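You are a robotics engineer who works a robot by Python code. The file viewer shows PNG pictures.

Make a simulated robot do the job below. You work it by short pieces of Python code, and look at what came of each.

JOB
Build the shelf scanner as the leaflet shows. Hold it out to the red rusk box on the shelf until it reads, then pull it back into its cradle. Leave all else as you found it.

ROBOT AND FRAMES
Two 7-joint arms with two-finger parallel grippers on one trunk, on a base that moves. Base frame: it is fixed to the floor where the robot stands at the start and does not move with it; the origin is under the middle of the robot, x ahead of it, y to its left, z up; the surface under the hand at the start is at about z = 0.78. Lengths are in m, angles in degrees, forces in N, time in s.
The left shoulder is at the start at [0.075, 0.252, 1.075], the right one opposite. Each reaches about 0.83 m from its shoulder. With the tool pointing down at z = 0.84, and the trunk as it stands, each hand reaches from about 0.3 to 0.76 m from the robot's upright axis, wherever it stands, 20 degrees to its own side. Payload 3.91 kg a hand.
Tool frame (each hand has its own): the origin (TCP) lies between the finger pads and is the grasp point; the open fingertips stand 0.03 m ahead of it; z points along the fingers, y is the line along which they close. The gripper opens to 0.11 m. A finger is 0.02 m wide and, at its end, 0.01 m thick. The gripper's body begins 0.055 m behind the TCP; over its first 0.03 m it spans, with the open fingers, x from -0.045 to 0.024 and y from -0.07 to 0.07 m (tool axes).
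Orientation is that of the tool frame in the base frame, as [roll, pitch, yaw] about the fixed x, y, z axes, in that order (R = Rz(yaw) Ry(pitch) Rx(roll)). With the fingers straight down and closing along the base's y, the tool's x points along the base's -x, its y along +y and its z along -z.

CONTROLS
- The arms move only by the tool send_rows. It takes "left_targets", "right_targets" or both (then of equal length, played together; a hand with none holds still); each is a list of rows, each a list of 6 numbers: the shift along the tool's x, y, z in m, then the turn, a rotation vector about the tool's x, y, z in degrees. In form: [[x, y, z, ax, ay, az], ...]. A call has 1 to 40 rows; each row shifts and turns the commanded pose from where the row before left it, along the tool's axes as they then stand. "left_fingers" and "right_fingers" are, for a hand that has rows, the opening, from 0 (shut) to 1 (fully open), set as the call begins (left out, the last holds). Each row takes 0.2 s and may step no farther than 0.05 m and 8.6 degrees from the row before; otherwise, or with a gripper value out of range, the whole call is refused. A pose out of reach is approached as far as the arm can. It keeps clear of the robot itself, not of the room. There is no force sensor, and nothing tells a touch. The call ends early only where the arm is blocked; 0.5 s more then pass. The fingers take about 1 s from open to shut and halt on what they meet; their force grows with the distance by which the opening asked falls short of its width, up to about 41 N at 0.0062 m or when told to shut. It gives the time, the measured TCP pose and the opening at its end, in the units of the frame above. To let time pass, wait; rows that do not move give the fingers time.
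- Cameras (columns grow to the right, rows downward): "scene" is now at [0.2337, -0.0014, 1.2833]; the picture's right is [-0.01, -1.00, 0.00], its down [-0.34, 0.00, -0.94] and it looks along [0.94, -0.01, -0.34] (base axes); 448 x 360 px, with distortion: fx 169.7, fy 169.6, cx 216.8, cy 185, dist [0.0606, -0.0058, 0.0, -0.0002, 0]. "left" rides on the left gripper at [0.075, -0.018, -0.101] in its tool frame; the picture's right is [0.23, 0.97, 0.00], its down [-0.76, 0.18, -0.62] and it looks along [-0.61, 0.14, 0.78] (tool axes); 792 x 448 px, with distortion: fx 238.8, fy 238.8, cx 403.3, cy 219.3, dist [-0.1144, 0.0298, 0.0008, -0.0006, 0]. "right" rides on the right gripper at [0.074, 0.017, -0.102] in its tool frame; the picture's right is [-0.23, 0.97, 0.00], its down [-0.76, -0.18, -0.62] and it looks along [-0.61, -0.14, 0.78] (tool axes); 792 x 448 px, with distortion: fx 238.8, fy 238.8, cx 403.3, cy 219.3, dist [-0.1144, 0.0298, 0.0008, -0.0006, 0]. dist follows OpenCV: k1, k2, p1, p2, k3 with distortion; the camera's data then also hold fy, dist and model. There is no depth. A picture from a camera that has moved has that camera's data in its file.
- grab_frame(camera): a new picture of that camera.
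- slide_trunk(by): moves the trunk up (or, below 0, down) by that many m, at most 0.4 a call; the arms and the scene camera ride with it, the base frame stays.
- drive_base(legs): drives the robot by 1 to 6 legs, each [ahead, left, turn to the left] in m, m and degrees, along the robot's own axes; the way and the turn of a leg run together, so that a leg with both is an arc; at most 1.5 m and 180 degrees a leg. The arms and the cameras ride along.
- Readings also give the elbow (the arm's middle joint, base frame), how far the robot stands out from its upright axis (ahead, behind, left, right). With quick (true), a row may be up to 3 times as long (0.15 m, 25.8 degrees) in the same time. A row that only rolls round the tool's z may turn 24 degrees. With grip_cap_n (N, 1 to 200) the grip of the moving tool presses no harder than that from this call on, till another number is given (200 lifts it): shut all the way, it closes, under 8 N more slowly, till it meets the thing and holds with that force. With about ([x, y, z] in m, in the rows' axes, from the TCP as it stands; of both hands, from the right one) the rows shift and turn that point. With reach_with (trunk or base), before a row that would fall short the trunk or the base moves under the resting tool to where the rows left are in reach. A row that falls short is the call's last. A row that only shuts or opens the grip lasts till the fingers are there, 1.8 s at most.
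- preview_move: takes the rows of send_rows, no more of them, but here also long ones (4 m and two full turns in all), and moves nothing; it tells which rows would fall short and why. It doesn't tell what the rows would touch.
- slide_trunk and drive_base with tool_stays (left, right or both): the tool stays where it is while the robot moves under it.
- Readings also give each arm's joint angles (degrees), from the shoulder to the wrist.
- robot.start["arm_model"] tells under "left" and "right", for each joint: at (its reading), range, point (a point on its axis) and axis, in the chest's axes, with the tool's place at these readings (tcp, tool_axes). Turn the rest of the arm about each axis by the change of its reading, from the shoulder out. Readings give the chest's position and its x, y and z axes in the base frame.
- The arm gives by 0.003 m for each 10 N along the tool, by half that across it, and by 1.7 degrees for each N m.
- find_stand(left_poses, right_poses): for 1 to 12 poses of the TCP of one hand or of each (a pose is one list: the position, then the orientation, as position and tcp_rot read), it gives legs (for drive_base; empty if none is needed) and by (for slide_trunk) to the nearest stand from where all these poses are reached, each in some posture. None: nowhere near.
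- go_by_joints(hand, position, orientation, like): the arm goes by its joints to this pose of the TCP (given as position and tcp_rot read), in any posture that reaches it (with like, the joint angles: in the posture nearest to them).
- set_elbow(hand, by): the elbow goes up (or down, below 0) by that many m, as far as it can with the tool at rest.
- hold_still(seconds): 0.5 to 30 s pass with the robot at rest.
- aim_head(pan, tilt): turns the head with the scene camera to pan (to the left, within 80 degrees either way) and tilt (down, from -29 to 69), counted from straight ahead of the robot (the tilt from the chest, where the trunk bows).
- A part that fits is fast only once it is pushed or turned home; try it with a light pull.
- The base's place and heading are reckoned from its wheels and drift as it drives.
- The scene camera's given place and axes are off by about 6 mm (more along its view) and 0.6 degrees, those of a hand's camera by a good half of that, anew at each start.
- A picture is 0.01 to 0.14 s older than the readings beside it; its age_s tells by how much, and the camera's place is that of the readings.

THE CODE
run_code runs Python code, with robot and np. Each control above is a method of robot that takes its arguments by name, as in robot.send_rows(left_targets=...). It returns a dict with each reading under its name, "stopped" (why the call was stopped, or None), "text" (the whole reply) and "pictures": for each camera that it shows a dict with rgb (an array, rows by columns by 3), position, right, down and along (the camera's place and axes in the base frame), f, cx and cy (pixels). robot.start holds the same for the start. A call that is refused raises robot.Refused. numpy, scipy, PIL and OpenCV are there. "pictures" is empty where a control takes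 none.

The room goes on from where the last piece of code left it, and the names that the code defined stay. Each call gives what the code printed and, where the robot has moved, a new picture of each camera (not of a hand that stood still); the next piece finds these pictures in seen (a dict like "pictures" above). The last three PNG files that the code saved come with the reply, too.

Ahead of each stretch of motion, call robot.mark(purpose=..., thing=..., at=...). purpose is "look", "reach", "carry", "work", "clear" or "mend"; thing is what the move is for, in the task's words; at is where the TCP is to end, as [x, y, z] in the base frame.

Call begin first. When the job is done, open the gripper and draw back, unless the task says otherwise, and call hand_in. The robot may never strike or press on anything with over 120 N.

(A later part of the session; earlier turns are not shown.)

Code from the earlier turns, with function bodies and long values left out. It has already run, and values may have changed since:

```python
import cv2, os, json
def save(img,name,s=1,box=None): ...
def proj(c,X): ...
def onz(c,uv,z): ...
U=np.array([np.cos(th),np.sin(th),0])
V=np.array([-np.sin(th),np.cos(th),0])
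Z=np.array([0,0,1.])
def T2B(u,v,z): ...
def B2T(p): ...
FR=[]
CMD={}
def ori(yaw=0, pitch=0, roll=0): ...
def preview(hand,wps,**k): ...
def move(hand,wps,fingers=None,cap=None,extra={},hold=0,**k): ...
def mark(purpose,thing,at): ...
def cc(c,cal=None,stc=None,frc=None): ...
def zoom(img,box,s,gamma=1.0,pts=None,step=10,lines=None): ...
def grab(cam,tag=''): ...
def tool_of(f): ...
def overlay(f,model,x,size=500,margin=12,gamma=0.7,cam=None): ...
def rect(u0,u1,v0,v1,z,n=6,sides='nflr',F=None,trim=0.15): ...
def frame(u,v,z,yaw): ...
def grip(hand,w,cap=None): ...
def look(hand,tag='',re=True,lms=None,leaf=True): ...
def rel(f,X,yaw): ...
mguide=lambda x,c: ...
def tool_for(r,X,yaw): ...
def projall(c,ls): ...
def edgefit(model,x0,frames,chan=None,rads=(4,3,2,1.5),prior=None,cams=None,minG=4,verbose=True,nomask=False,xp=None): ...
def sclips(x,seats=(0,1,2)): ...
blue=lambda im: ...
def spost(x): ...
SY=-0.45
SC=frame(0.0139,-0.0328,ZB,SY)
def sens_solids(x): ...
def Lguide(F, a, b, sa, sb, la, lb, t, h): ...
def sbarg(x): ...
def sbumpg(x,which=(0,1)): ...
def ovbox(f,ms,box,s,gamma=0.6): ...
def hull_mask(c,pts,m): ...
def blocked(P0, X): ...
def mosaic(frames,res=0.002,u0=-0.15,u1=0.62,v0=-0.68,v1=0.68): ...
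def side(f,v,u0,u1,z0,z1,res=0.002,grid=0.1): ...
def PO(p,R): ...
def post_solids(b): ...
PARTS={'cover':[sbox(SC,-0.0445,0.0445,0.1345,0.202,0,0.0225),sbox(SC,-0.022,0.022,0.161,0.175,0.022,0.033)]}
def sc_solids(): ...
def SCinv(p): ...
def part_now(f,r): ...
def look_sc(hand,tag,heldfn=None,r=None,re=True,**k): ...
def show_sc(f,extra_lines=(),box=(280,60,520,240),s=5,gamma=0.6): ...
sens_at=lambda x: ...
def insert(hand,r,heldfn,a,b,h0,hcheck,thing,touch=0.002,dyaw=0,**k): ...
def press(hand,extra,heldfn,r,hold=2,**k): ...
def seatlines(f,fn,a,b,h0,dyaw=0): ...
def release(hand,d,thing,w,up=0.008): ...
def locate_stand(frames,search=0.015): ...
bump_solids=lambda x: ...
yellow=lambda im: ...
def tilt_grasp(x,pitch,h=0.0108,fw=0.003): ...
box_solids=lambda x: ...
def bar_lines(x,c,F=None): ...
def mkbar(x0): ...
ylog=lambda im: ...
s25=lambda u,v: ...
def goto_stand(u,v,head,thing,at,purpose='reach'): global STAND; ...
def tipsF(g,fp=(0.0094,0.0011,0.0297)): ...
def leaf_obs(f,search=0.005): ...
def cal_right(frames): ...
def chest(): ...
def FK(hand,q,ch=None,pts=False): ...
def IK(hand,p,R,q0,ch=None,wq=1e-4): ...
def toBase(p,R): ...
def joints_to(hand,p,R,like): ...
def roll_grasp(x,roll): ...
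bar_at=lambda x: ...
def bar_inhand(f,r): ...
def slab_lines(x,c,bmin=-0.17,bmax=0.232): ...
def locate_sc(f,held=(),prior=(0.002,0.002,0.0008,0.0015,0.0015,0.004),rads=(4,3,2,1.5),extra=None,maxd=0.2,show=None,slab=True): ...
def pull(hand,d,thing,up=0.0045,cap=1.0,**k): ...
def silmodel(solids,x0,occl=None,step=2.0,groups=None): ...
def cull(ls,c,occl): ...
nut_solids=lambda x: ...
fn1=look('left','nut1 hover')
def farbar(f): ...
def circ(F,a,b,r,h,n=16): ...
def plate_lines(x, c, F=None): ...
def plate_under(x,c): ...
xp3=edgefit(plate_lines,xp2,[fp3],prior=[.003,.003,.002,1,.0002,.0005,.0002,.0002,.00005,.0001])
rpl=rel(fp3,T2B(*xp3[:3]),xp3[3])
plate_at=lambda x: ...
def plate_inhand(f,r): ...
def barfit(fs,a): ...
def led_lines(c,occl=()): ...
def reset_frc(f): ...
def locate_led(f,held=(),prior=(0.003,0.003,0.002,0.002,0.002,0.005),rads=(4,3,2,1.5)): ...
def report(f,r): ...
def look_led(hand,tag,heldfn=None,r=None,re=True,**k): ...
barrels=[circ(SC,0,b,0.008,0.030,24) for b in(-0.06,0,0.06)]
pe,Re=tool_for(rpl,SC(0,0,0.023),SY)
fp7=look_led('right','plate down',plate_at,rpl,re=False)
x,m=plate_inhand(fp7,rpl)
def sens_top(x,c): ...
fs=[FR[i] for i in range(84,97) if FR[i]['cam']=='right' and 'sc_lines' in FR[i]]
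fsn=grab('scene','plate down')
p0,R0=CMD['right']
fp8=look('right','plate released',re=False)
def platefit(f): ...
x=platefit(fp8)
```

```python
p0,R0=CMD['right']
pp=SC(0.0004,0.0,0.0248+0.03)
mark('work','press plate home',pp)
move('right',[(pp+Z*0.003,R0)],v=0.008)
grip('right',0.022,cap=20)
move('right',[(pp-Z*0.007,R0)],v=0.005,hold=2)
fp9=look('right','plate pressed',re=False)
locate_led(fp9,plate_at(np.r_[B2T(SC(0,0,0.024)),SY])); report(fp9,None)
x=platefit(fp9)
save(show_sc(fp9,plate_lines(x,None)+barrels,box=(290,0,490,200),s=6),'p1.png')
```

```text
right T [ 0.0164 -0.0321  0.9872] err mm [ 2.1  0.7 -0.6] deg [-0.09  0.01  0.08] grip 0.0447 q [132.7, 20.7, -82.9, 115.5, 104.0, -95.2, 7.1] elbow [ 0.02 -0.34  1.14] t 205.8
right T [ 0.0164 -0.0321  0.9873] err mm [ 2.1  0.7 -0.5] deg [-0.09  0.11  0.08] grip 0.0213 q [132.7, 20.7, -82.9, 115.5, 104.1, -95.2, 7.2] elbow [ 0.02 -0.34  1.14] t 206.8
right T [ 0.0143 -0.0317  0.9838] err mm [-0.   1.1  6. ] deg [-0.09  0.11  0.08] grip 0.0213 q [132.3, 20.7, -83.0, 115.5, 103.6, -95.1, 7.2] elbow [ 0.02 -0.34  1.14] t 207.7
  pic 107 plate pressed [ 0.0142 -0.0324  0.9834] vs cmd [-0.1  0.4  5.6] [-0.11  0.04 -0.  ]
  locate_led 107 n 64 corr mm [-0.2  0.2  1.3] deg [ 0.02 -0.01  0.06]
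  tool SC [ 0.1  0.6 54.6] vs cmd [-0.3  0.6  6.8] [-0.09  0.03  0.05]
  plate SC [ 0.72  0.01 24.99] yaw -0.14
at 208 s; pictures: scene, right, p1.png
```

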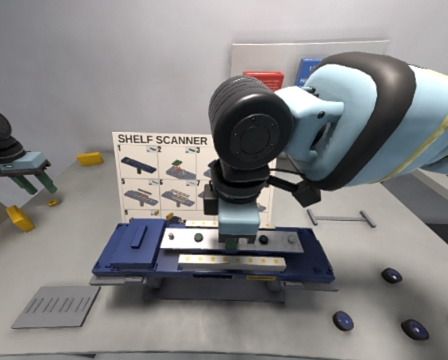

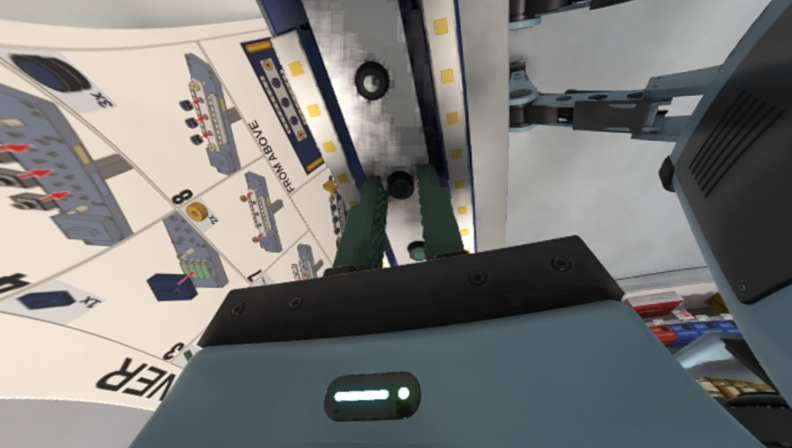

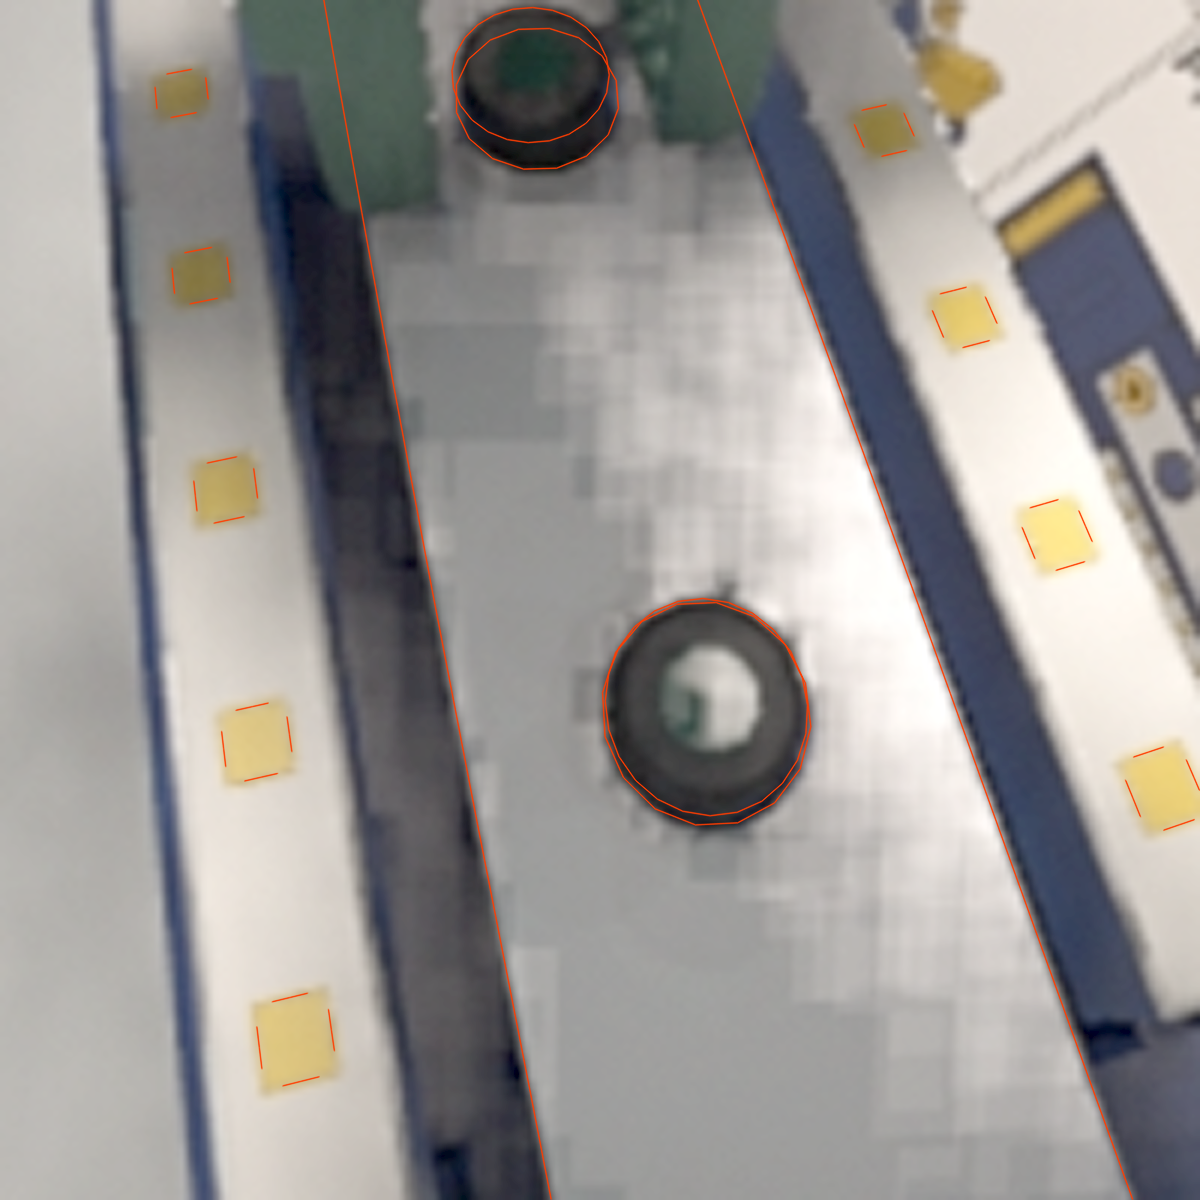

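```python
PARTS['plate']=plate_at(np.r_[B2T(SC(0.0006,0,0.0249)),SY-0.1])
p0,R0=CMD['right']; p0=p0+Z*0.0
Rn=ori(15)
hov=T2B(-0.054,-0.499,0.850)
w=[(p0+Z*0.045,R0,0.015),(T2B(-0.01,-0.22,1.03),ori(60),0.06),(T2B(-0.05,-0.42,0.97),ori(25),0.06),(hov+Z*0.03,Rn,0.02),(hov,Rn)]
preview('right',w)
mark('reach','right nut',T2B(-0.054,-0.499,0.814))
move('right',[(p0+Z*0.02,R0)],v=0.012,ease=False)
move('right',w,fingers=0.045/0.11)
fnr=look('right','nut R hover')
x0=np.array([-0.054,-0.499,0.7813,0.013,0.012])
xnr=edgefit(silmodel(nut_solids,x0),x0,[fnr],chan=yellow,prior=[.005,.005,.0002,.001,.002],rads=(8,6,4,3))
xnr=edgefit(silmodel(nut_solids,xnr),xnr,[fnr],chan=yellow,prior=[.005,.005,.0002,.001,.002],rads=(3,2,1.5))
x0=np.array([0.247,0.550,0.7813,0.013,0.012])
xnl=edgefit(silmodel(nut_solids,x0),x0,[fn1],chan=yellow,prior=[.005,.005,.0002,.001,.002],rads=(6,4,3))
xnl=edgefit(silmodel(nut_solids,xnl),xnl,[fn1],chan=yellow,prior=[.005,.005,.0002,.001,.002],rads=(3,2,1.5))
save(np.hstack([overlay(fnr,silmodel(nut_solids,xnr),xnr,size=600),overlay(fn1,silmodel(nut_solids,xnl),xnl,size=600)]),'p1.png')
```

```text
15 rows: every row is in reach
right T [ 0.0144 -0.0324  0.9953] err mm [ 0.1  0.4 -2.5] deg [-0.09  0.11  0.08] grip 0.0213 q [134.0, 20.7, -82.7, 115.1, 105.4, -95.3, 7.0] elbow [ 0.02 -0.34  1.15] t 208.7
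right T [-0.0525 -0.497   0.8471] err mm [ 1.5  2.  -2.9] deg [0.04 0.22 0.08] grip 0.0446 q [118.9, 105.0, -94.3, 125.8, 86.7, -84.0, 6.6] elbow [-0.35 -0.58  1.07] t 212.2
  pic 108 nut R hover [-0.0531 -0.4975  0.8468] vs cmd [ 0.9  1.5 -3.2] [0.11 0.22 0.01]
fit [-0.049  -0.5054  0.7813  0.0139  0.0007] n [108] med px 0.13
fit [-0.0488 -0.5054  0.7813  0.014   0.0001] n [106] med px 0.13
fit [0.2497 0.5517 0.7813 0.0138 0.0024] n [104] med px 0.14
fit [0.2499 0.5518 0.7813 0.0139 0.0014] n [100] med px 0.12
at 212 s; pictures: scene, right, p1.png
```

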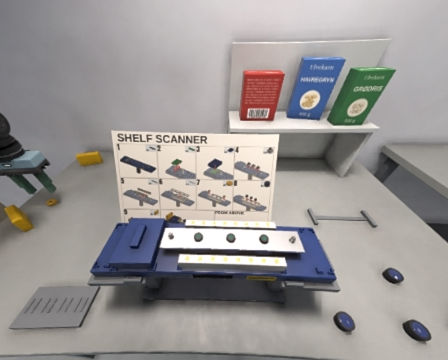

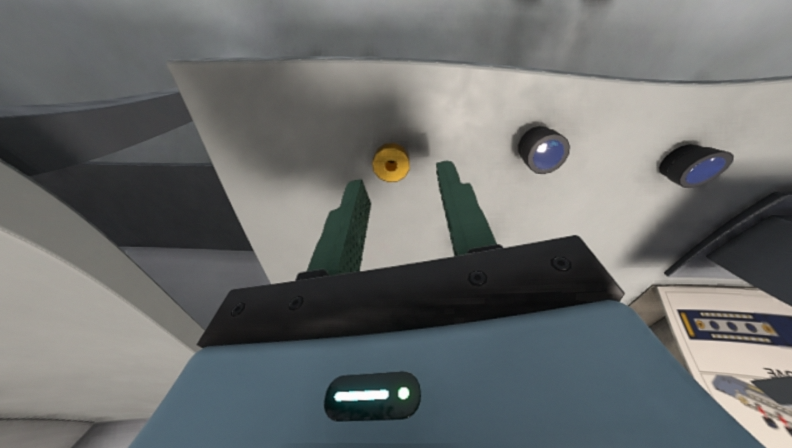

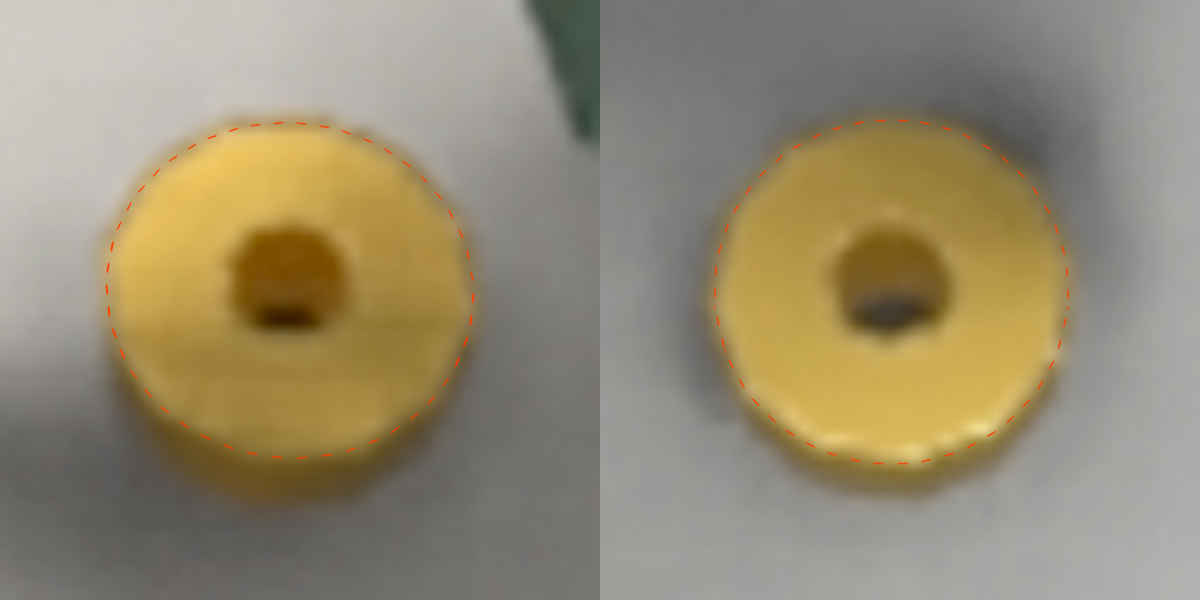

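```python
def nut_top(x,c,F=None):
    F=F or frame(x[0],x[1],x[2],0); return [circ(F,0,0,x[3],x[4],32),circ(F,0,0,x[5],x[4],16)]
def nutfit(f,u,v,pr=None):
    x0=np.array([u,v,0.7813,0.013,0.012])
    x=edgefit(silmodel(nut_solids,x0),x0,[f],chan=ylog,prior=[.005,.005,.0002,.001,.002],rads=(3,2))
    x=edgefit(silmodel(nut_solids,x),x,[f],chan=ylog,prior=[.005,.005,.0002,.001,.002],rads=(2,1.5)); return x
for f,x in((fnr,xnr),(fn1,xnl)):
    c=cc(f); q=proj(c,T2B(x[0],x[1],x[2]+x[4])[None])[0]; print(B2T(onz(c,q,0.7933)))
t=B2T(onz(cc(fnr),proj(cc(fnr),T2B(xnr[0],xnr[1],0.7814)[None])[0],0.7933)); xnr=nutfit(fnr,t[0],t[1])
t=B2T(onz(cc(fn1),proj(cc(fn1),T2B(xnl[0],xnl[1],0.7827)[None])[0],0.7933)); xnl=nutfit(fn1,t[0],t[1])
mm=lambda x:(lambda y,c:silmodel(nut_solids,x)(y,c)+nut_top(np.r_[y,0.0045],c))
save(np.hstack([overlay(fnr,mm(xnr),xnr,size=600),overlay(fn1,mm(xnl),xnl,size=600)]),'p1.png')
save(zoom(FR[107],(130,150,330,280),6,0.8,step=0)[::-1,::-1],'p2.png')
```

```text
[-0.0546 -0.505   0.7933]
[0.2462 0.5502 0.7933]
fit [-0.0529 -0.5051  0.7813  0.0132  0.0095] n [108] med px 0.18
fit [-0.0529 -0.5051  0.7813  0.0132  0.0093] n [101] med px 0.14
fit [0.2485 0.5513 0.7813 0.0138 0.0057] n [104] med px 0.18
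fit [0.2487 0.5514 0.7813 0.014  0.0046] n [100] med px 0.14
at 212 s; pictures: p1.png, p2.png
```

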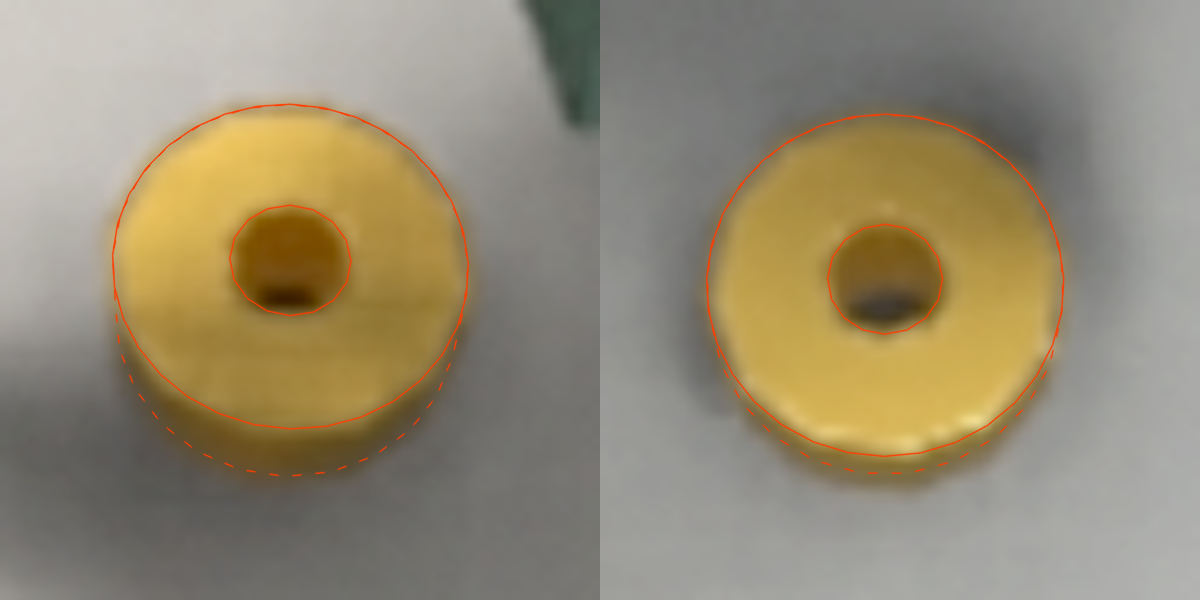

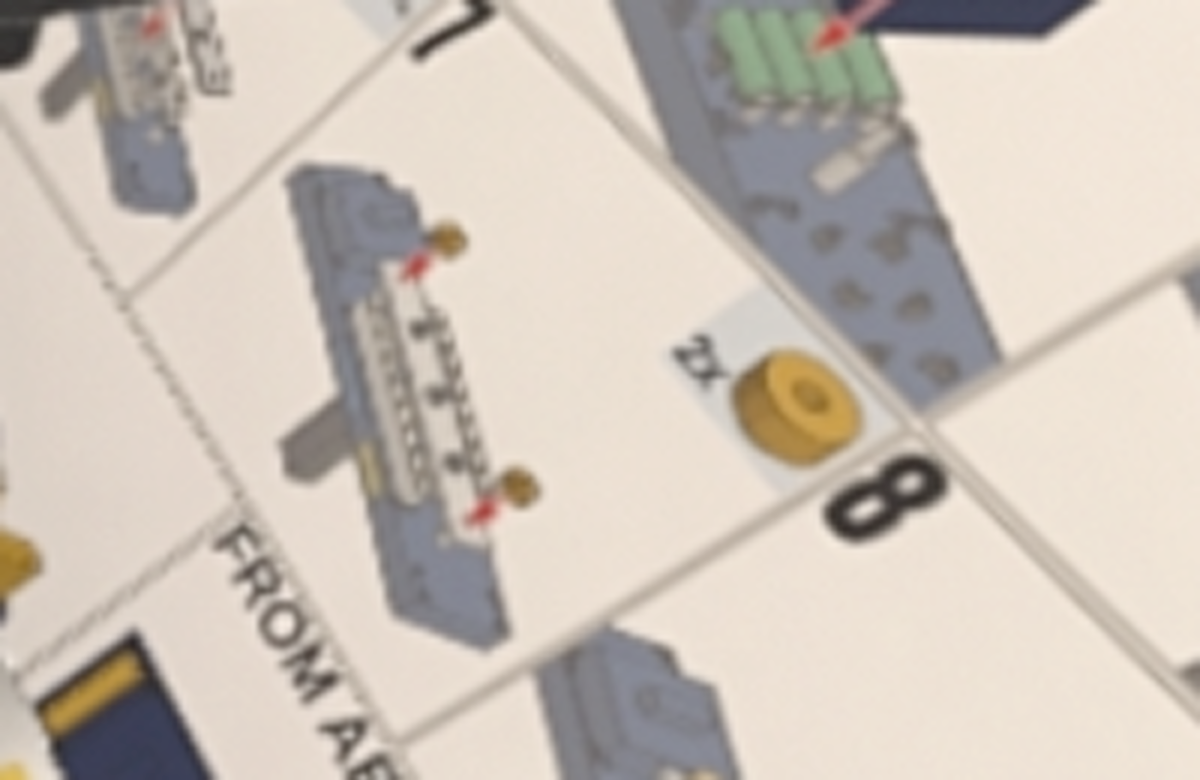

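```python
def nuttopfit(fs,x0,pr=(.003,.003,.0002,.001,.003,.0005),verbose=True):
    return edgefit(nut_top,x0,fs,prior=list(pr),rads=(3,2,1.5),verbose=verbose)
xnr=nuttopfit([fnr],np.array([-0.0556,-0.505,0.7813,0.0125,0.014,0.0043]),pr=(.003,.003,.00001,.001,.00001,.0005))
xnl=nuttopfit([fn1],np.array([0.2455,0.550,0.7813,0.0125,0.014,0.0043]),pr=(.003,.003,.00001,.001,.00001,.0005))
pg=T2B(xnr[0],xnr[1],0.8145)
move('right',[(pg+Z*0.018,Rn,0.005),(pg,Rn)],v=0.014,fingers=0.038/0.11)
fnr2=look('right','nut R low')
x2=nuttopfit([fnr2],xnr,pr=(.003,.003,.00001,.001,.00001,.0005))
x3=nuttopfit([fnr,fnr2],xnr)
p,R=tool_of(fnr2); print('nut foot in tool',R.T@(T2B(*x2[:3])-p))
save(np.hstack([overlay(fnr2,lambda y,c:nut_top(y,c)+[circ(frame(y[0],y[1],y[2],0),0,0,y[3],0,32),circ(frame(y[0],y[1],y[2],0),0,0,y[5],0,32)],x2,size=600,margin=25),overlay(fnr,nut_top,x3,size=600)]),'p1.png')
```

```text
fit [-0.0552 -0.5047  0.7813  0.013   0.014   0.0042] n [50] med px 0.18
fit [0.2453 0.5498 0.7813 0.0128 0.014  0.0043] n [50] med px 0.24
right T [-0.0559 -0.5057  0.8144] err mm [-0.8 -1.  -0.1] deg [ 0.15 -0.17 -0.12] grip 0.0373 q [115.7, 104.8, -97.9, 124.2, 83.6, -77.5, 5.6] elbow [-0.35 -0.58  1.07] t 213.5
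  pic 109 nut R low [-0.0556 -0.5052  0.8149] vs cmd [-0.4 -0.4  0.4] [ 0.19 -0.17 -0.19]
fit [-0.0558 -0.5052  0.7813  0.0131  0.014   0.0042] n [49] med px 0.16
fit [-0.0533 -0.505   0.7813  0.0135  0.0102  0.0043] n [50, 49] med px 0.24
nut foot in tool [ 0.0003 -0.      0.0336]
at 214 s; pictures: scene, right, p1.png
```

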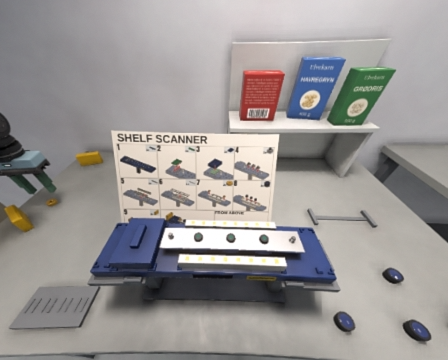

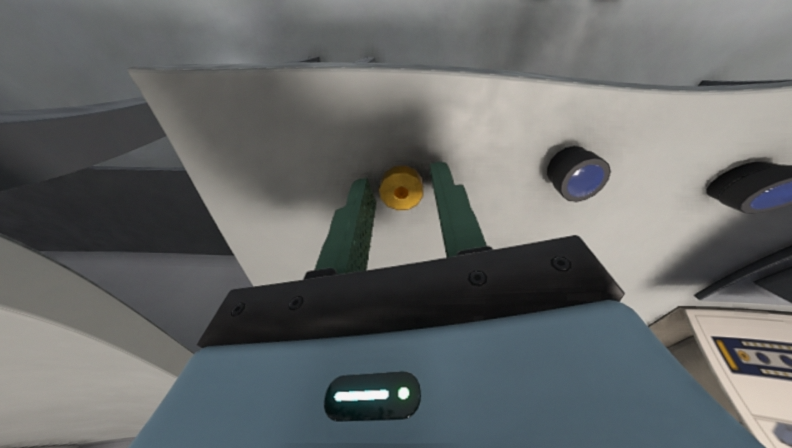

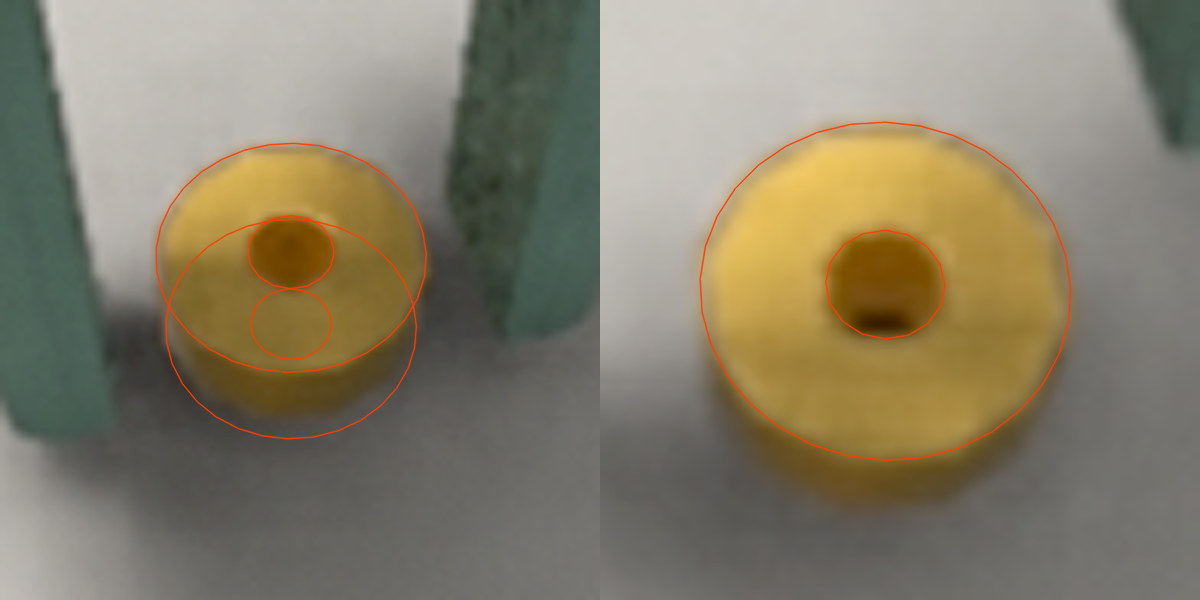

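```python
cands=[]
for f in FR:
    try: c=cc(f)
    except Exception as e: continue
    for nm,X in (('R',T2B(-0.054,-0.505,0.787)),('L',T2B(0.247,0.5505,0.787))):
        d=X-c['position']
        if d@c['along']<0.05: continue
        q=proj(c,X[None])[0]; H,W=f['rgb'].shape[:2]
        if not np.isfinite(q).all() or not(15<q[0]<W-15 and 15<q[1]<H-15): continue
        px=f['rgb'][int(q[1]),int(q[0])].astype(float)
        if px[0]-px[2]<40: continue
        cands.append((np.linalg.norm(d),f['id'],nm,np.degrees(np.arccos(-d[2]/np.linalg.norm(d))),q))
cands.sort(key=lambda t:t[0])
for t in cands[:14]: print(round(t[0],3),t[1],t[2],round(t[3]),np.round(t[4]))
ims=[]
for t in cands[:10]:
    q=t[4]; s=int(7/t[0]*0.9)//2+6
    ims.append(cv2.resize(zoom(FR[t[1]],(int(q[0])-s,int(q[1])-s,int(q[0])+s,int(q[1])+s),150/s,0.7,step=0),(300,300))[::-1,::-1])
while len(ims)<10: ims.append(np.zeros((300,300,3),np.uint8))
save(np.vstack([np.hstack(ims[:5]),np.hstack(ims[5:])]),'p1.png')
```

```text
0.151 109 R 31 [401. 188.]
0.509 73 L 46 [523. 218.]
0.515 80 R 57 [ 91. 150.]
0.515 81 R 57 [ 91. 149.]
0.516 79 R 57 [ 92. 149.]
0.516 10 L 53 [715. 102.]
0.52 78 R 56 [ 99. 151.]
0.524 77 R 56 [105. 151.]
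0.548 1 R 18 [312.  58.]
0.569 9 L 57 [614. 225.]
0.581 72 R 27 [287. 103.]
0.587 15 L 60 [578. 267.]
0.587 16 L 60 [579. 267.]
0.593 17 L 59 [574. 263.]
at 214 s; pictures: p1.png
```

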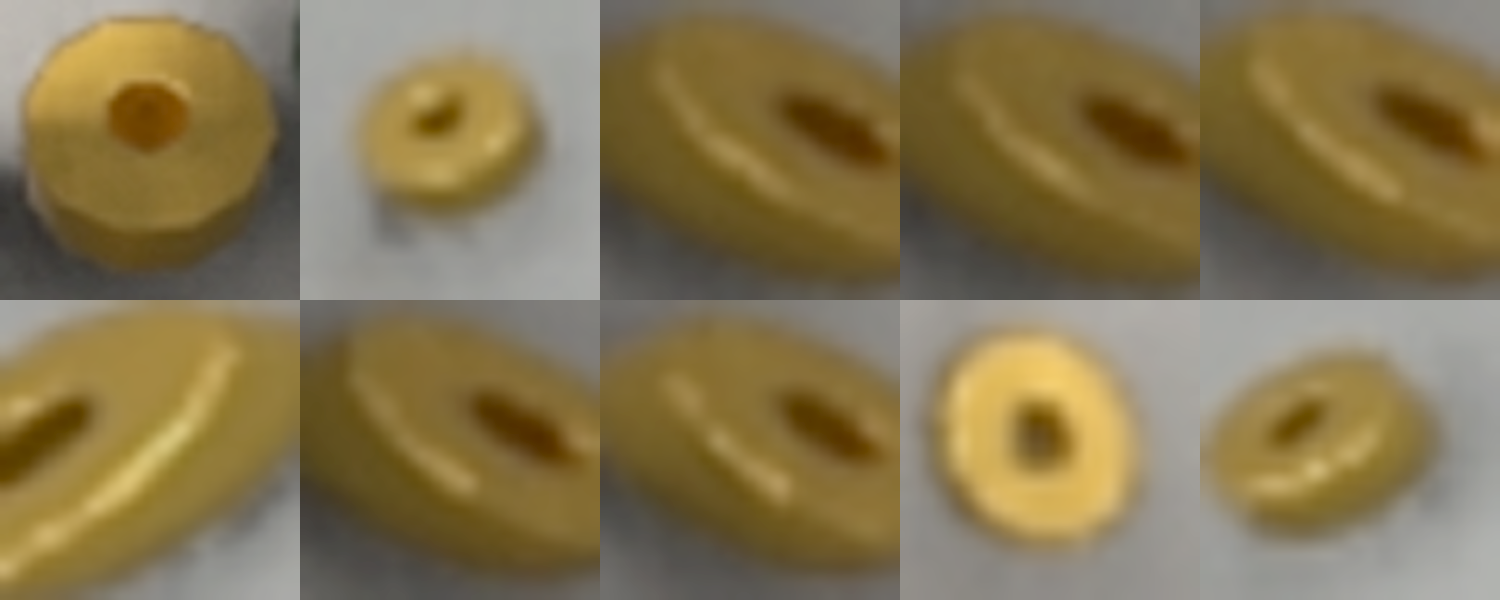

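```python
for i,u,v in((80,-0.054,-0.505),(79,-0.054,-0.505),(77,-0.054,-0.505),(10,0.247,0.5505),(109,-0.054,-0.505)):
    x=np.array([u,v,0.7813,0.013,0.012])
    for rads in((4,3,2),(2,1.5)):
        x=edgefit(silmodel(nut_solids,x),x,[FR[i]],prior=[.005,.005,.00001,.001,.003],rads=rads,verbose=False)
    print(i,np.round(x*1e3,1))
grip('right',0.0,cap=36)
fnr3=look('right','nut R gripped')
x4=nuttopfit([fnr3],np.array([-0.0544,-0.5052,0.7813,0.0131,0.0115,0.0042]),pr=(.003,.003,.00001,.001,.00001,.0005))
x=np.array([x4[0],x4[1],0.7813,0.013,0.012])
for rads in((3,2),(2,1.5)): x=edgefit(silmodel(nut_solids,x),x,[fnr3],prior=[.005,.005,.00001,.001,.003],rads=rads)
p,R=tool_of(fnr3); print('nut foot in tool',R.T@(T2B(*x4[:3])-p),R.T@(T2B(*x[:3])-p))
save(np.hstack([overlay(fnr3,lambda y,c:nut_top(y,c)+[circ(frame(y[0],y[1],y[2],0),0,0,y[3],0,32)],x4,size=600,margin=15),overlay(fnr3,silmodel(nut_solids,x),x,size=600,margin=15)]),'p1.png')
```

```text
80 [ -56.  -508.8  781.3   13.2   10. ]
79 [ -55.9 -508.8  781.3   13.2   10.1]
77 [ -55.8 -509.   781.3   13.1   10.3]
10 [244.7 550.8 781.3  13.2  13.1]
109 [ -53.1 -505.   781.3   13.6    9.8]
right T [-0.0559 -0.5057  0.8144] err mm [-0.4 -0.5 -0.5] deg [-0.04  0.    0.07] grip 0.0254 q [115.7, 104.8, -97.9, 124.2, 83.6, -77.5, 5.6] elbow [-0.35 -0.58  1.07] t 214.4
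  pic 110 nut R gripped [-0.0556 -0.5052  0.8149] vs cmd [ 0. -0.  0.] [-0. -0.  0.]
fit [-0.0542 -0.5048  0.7813  0.0134  0.0115  0.0043] n [39] med px 0.14
fit [-0.0525 -0.5046  0.7813  0.0142  0.0082] n [65] med px 0.18
fit [-0.0524 -0.5045  0.7813  0.0143  0.0078] n [67] med px 0.14
nut foot in tool [-0.0012 -0.      0.0336] [-0.0031 -0.0003  0.0336]
at 214 s; pictures: scene, right, p1.png
```

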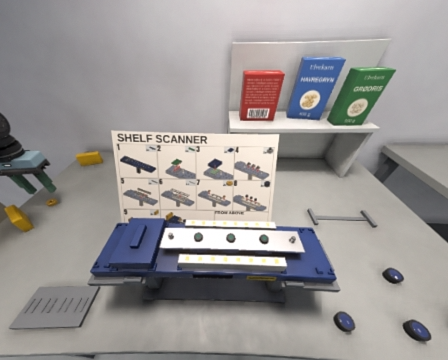

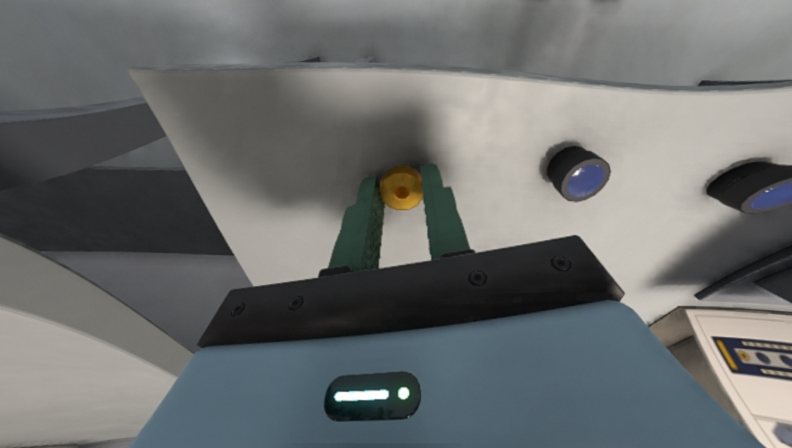

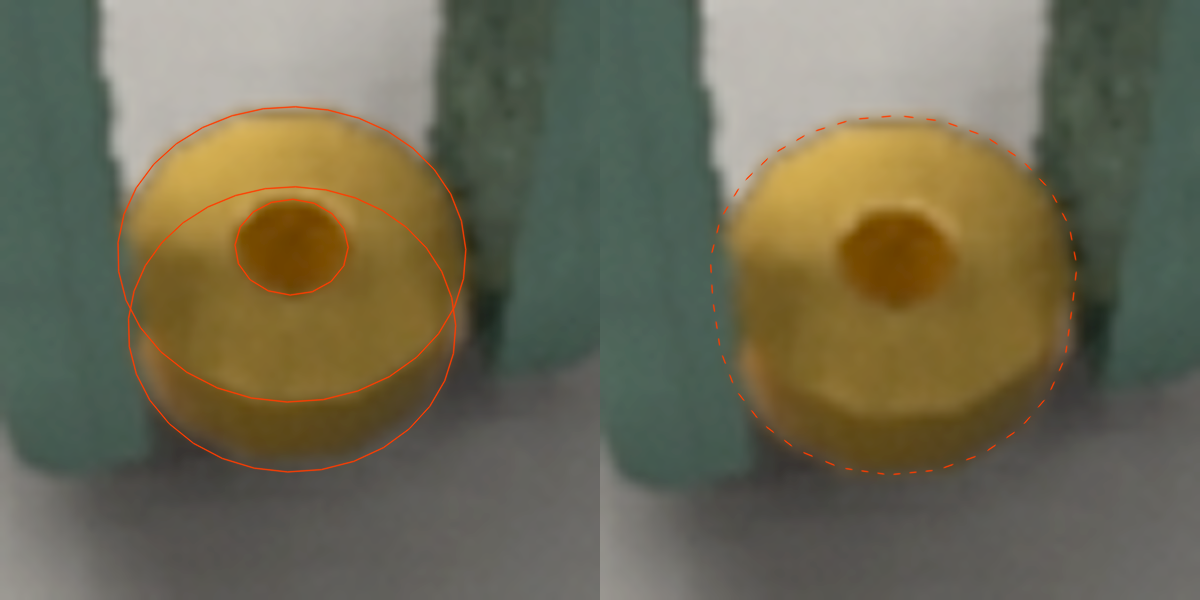

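```python
p,R=tool_of(fnr3)
rnr=rel(fnr3,p+R@np.array([-0.0011,0,0.0336]),15.)
nut_at=lambda x: nut_solids(np.r_[x[:3],0.0135,0.012])
pe,Re=tool_for(rnr,SC(0,-0.11,0.0249),15.)
w=[(p+Z*0.06,R,0.03),(T2B(-0.035,-0.36,1.00),Re,0.08),(pe+Z*0.042-V*0.03,Re,0.02),(pe+Z*0.021,Re)]
preview('right',w)
mark('carry','right nut',pe)
move('right',w)
fa=look('right','nut R above',re=False)
locate_led(fa,nut_at(part_now(fa,rnr))); report(fa,rnr); CMD['right']=tool_of(fa)
pins=lambda b:[circ(SC,0,b,0.0033,0.0375,16),circ(SC,0,b,0.0033,0.025,16)]
save(show_sc(fa,pins(-0.11)+plate_lines(np.r_[B2T(SC(0.0006,0,0.0249)),SY-0.1,xp3[4:]],None),box=(300,80,620,260),s=4),'p1.png')
```

```text
12 rows: every row is in reach
right T [ 0.0106 -0.1422  1.0099] err mm [-1.3  1.   0.4] deg [-0.04  0.01  0.07] grip 0.0254 q [133.0, 40.2, -78.2, 125.6, 108.4, -100.0, 73.7] elbow [-0.03 -0.44  1.14] t 217.3
  pic 111 nut R above [ 0.0103 -0.1426  1.0099] vs cmd [-1.6  0.6  0.4] [-0.05 -0.05  0.04]
  locate_led 111 n 64 corr mm [-0.8  0.6  0.2] deg [ 0.02 -0.05 -0.03]
  tool SC [  -3.6 -109.2   80.1] vs cmd [-2.4  1.2  0.6] [-0.03 -0.1   0.01]
  part SC [  -2.3 -108.8   46.5] yaw 15.46 tilt [-0.05 -0.09]
at 217 s; pictures: scene, right, p1.png
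```

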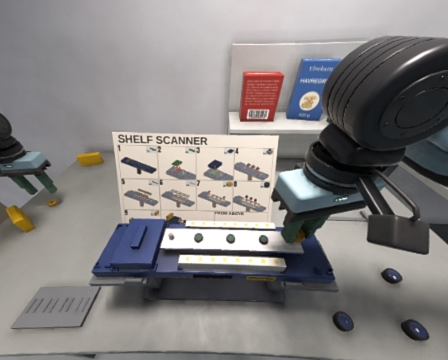

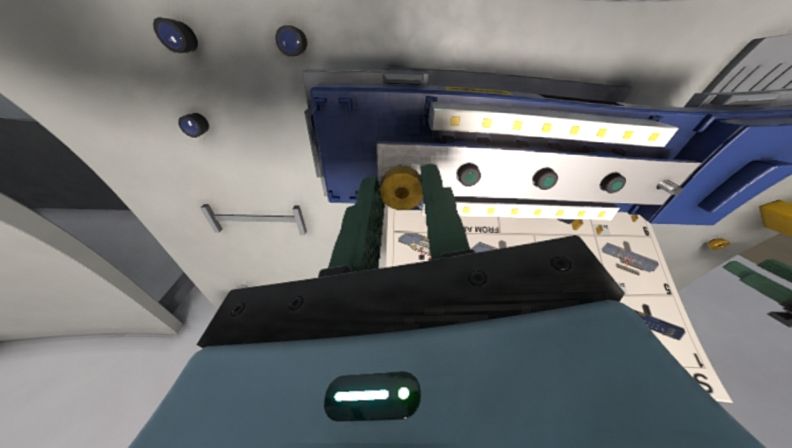

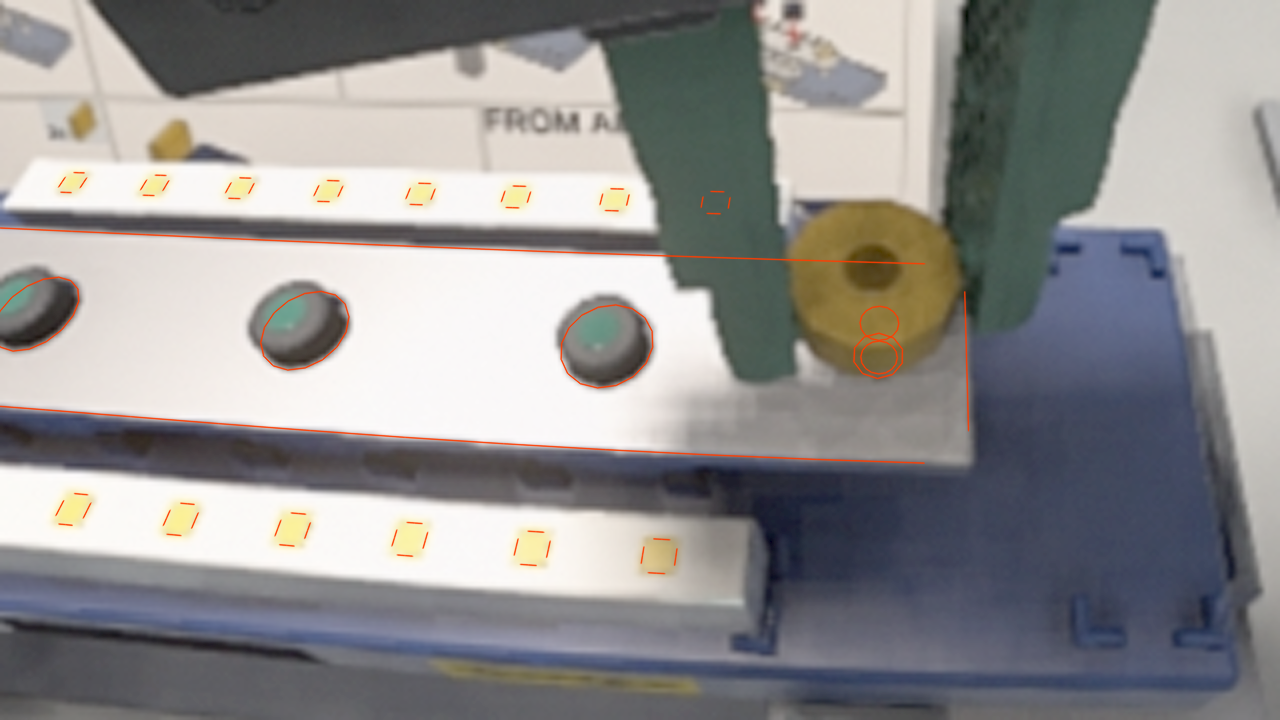

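```python
move('right',[(pe+Z*0.018,Re,0.002),(pe+Z*0.015,Re)],v=0.005)
fb=look_led('right','nut R over pin',nut_at,rnr)
e=SCinv(T2B(*part_now(fb,rnr)[:3]))-np.array([0,-0.11,0])
if np.hypot(*e[:2])<0.0015:
    mark('work','push right nut onto its post',pe)
    move('right',[(pe+Z*0.014,Re,0.001),(pe+Z*0.0085,Re)],v=0.003)
    fc=look_led('right','nut R on pin',nut_at,rnr,re=False)
    save(show_sc(fc,pins(-0.11),box=(340,120,500,240),s=7),'p1.png')
```

```text
right T [ 0.011  -0.1447  1.0036] err mm [-0.8 -1.5  0.1] deg [-0.04  0.01  0.07] grip 0.0254 q [132.2, 40.5, -78.6, 125.9, 107.4, -99.6, 73.4] elbow [-0.03 -0.44  1.13] t 217.9
  pic 112 nut R over pin [ 0.0109 -0.1448  1.0033] vs cmd [-1.  -1.6 -0.2] [-0.05  0.01  0.02]
  locate_led 112 n 64 corr mm [-0.1  1.2  0.2] deg [-0.01 -0.11 -0.01]
  tool SC [  -2.2 -110.9   73.5] vs cmd [-1.1 -0.5 -0. ] [-0.07 -0.09  0.01]
  part SC [  -1.  -110.5   39.9] yaw 15.46 tilt [-0.09 -0.07]
right T [ 0.0149 -0.1435  0.9966] err mm [ 3.1 -0.3 -0.4] deg [-0.04  0.01  0.07] grip 0.0254 q [131.4, 40.6, -79.1, 125.9, 106.3, -99.2, 73.1] elbow [-0.03 -0.45  1.13] t 219.1
  pic 113 nut R on pin [ 0.0143 -0.1433  0.9964] vs cmd [ 2.4 -0.1 -0.6] [-0.02  0.02  0.01]
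  locate_led 113 n 64 corr mm [-1.6 -0.1  0.4] deg [-0.02 -0.11 -0.02]
  tool SC [  -0.4 -110.6   66.8] vs cmd [ 0.8 -0.2 -0.2] [-0.04 -0.08 -0.01]
  part SC [   0.8 -110.2   33.2] yaw 15.45 tilt [-0.06 -0.07]
at 219 s; pictures: scene, right, p1.png
```

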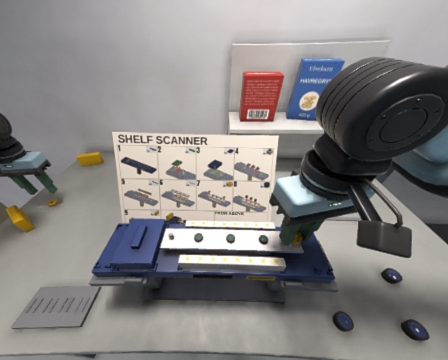

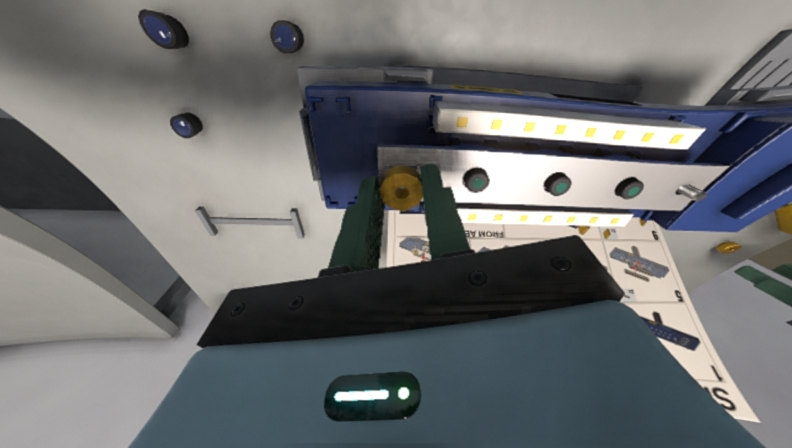

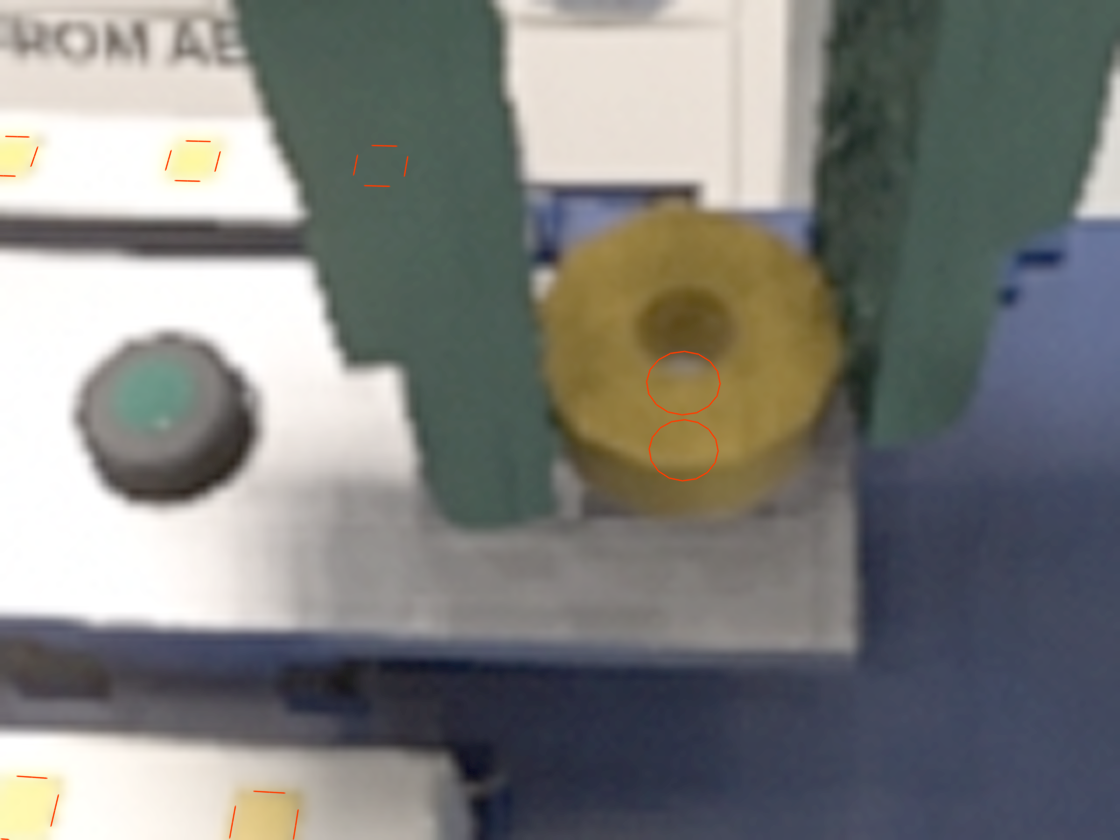

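```python
move('right',[(pe-Z*0.002-U*0.0005,Re)],v=0.004,hold=1)
fd=look_led('right','nut R down',nut_at,rnr,re=False)
save(show_sc(fd,pins(-0.11),box=(340,120,500,240),s=7),'p1.png')
```

```text
right T [ 0.0124 -0.1437  0.9917] err mm [ 1.1 -0.5  5.2] deg [ 0.04 -0.28  0.07] grip 0.0241 q [132.0, 40.9, -80.4, 126.4, 105.9, -98.0, 73.1] elbow [-0.03 -0.45  1.13] t 220.6
  pic 114 nut R down [ 0.0131 -0.144   0.992 ] vs cmd [ 1.8 -0.8  5.5] [ 0.02 -0.27  0.02]
  locate_led 114 n 64 corr mm [-1.7  0.6  0.6] deg [-0.03 -0.07 -0.15]
  tool SC [  -1.6 -110.6   62.7] vs cmd [ 0.1 -0.2  6.2] [-0.01 -0.34 -0.13]
  part SC [  -0.2 -110.2   29.1] yaw 15.32 tilt [-0.1  -0.32]
at 221 s; pictures: scene, right, p1.png
```

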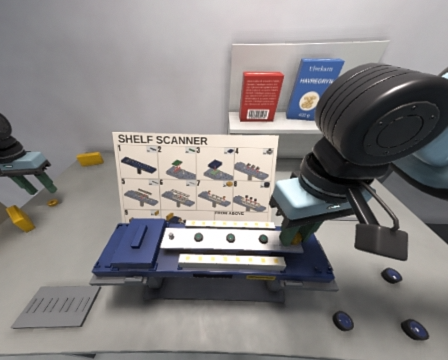

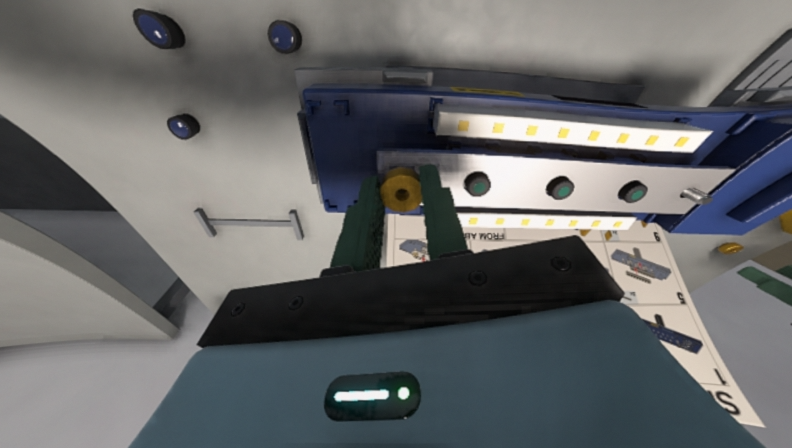

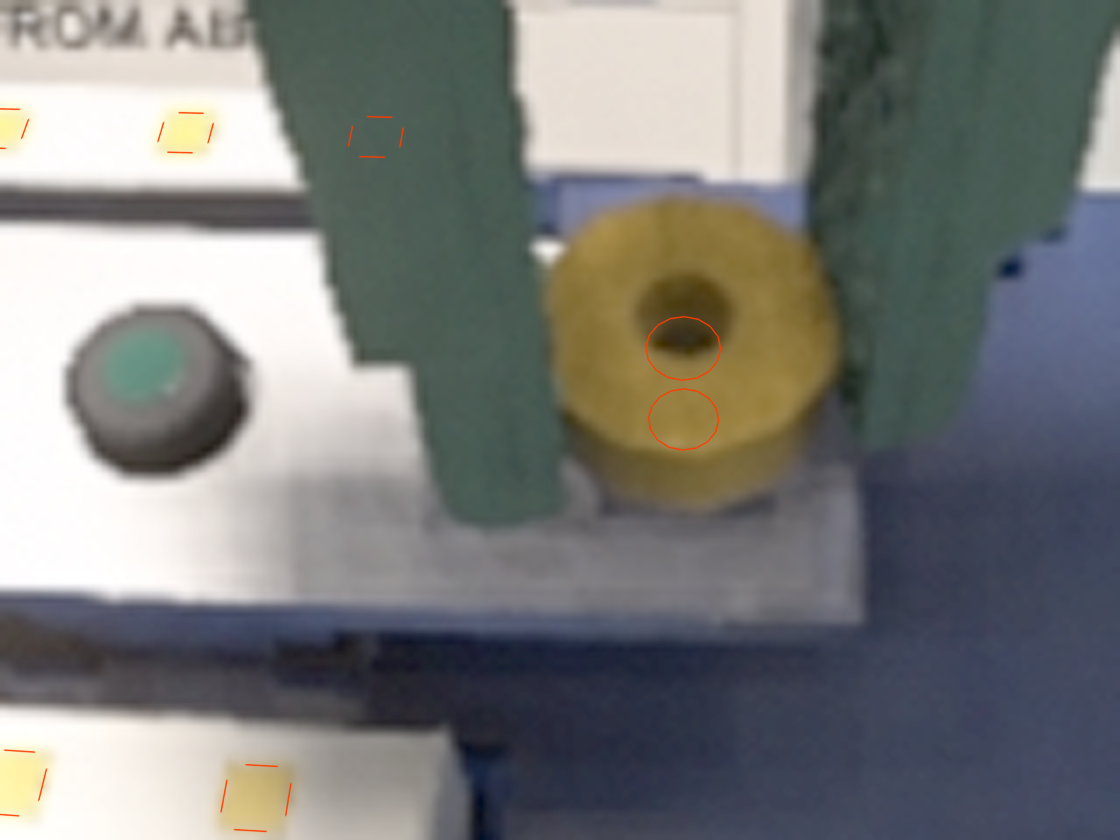

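```python
am=robot.start['arm_model']['right']
for j in (am['joints'] if isinstance(am,dict) and 'joints' in am else am): print(j if not isinstance(j,dict) else (j['range']))
def nutpos(f,b,h0=0.030):
    x0=np.r_[B2T(SC(0,b,h0)),0.0131,0.0115,0.0043]
    x=edgefit(nut_top,x0,[f],prior=[.0002,.0005,.004,.0001,.00001,.0003],rads=(3,2,1.5),verbose=False)
    print('  nut foot SC',np.round(SCinv(T2B(*x[:3]))*1e3,1)); return x
for f in (fc,fd): x=nutpos(f,-0.11,0.032)
for yaw in (-30,-60,-75,-90,-120):
    print(yaw); preview('right',[(CMD['right'][0],ori(yaw))])
for yaw in (90,120,150,180):
    print(yaw); preview('right',[(CMD['right'][0],ori(60)),(CMD['right'][0],ori(yaw))])
```

```text
at
range
point
axis
slides
tcp
tool_axes
  nut foot SC [  -0.1 -110.2   35.2]
  nut foot SC [  -0.  -110.1   31.2]
-30
8 rows: every row is in reach
-60
11 rows: every row is in reach
-75
13 rows: every row is in reach
-90
15 rows: every row is in reach
-120
19 rows: right hand would fall short: row 16, 17, 18 (row 16: joint 1, 7 at its end (1 is at the shoulder); short by 0.001 m and 6.0 degrees; another posture of the arm reaches the last pose; with reach_with the robot looks for a place from which the rows are in reach)
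90
11 rows: every row is in reach
120
15 rows: every row is in reach
150
19 rows: every row is in reach
180
23 rows: every row is in reach
at 221 s; pictures: scene
```

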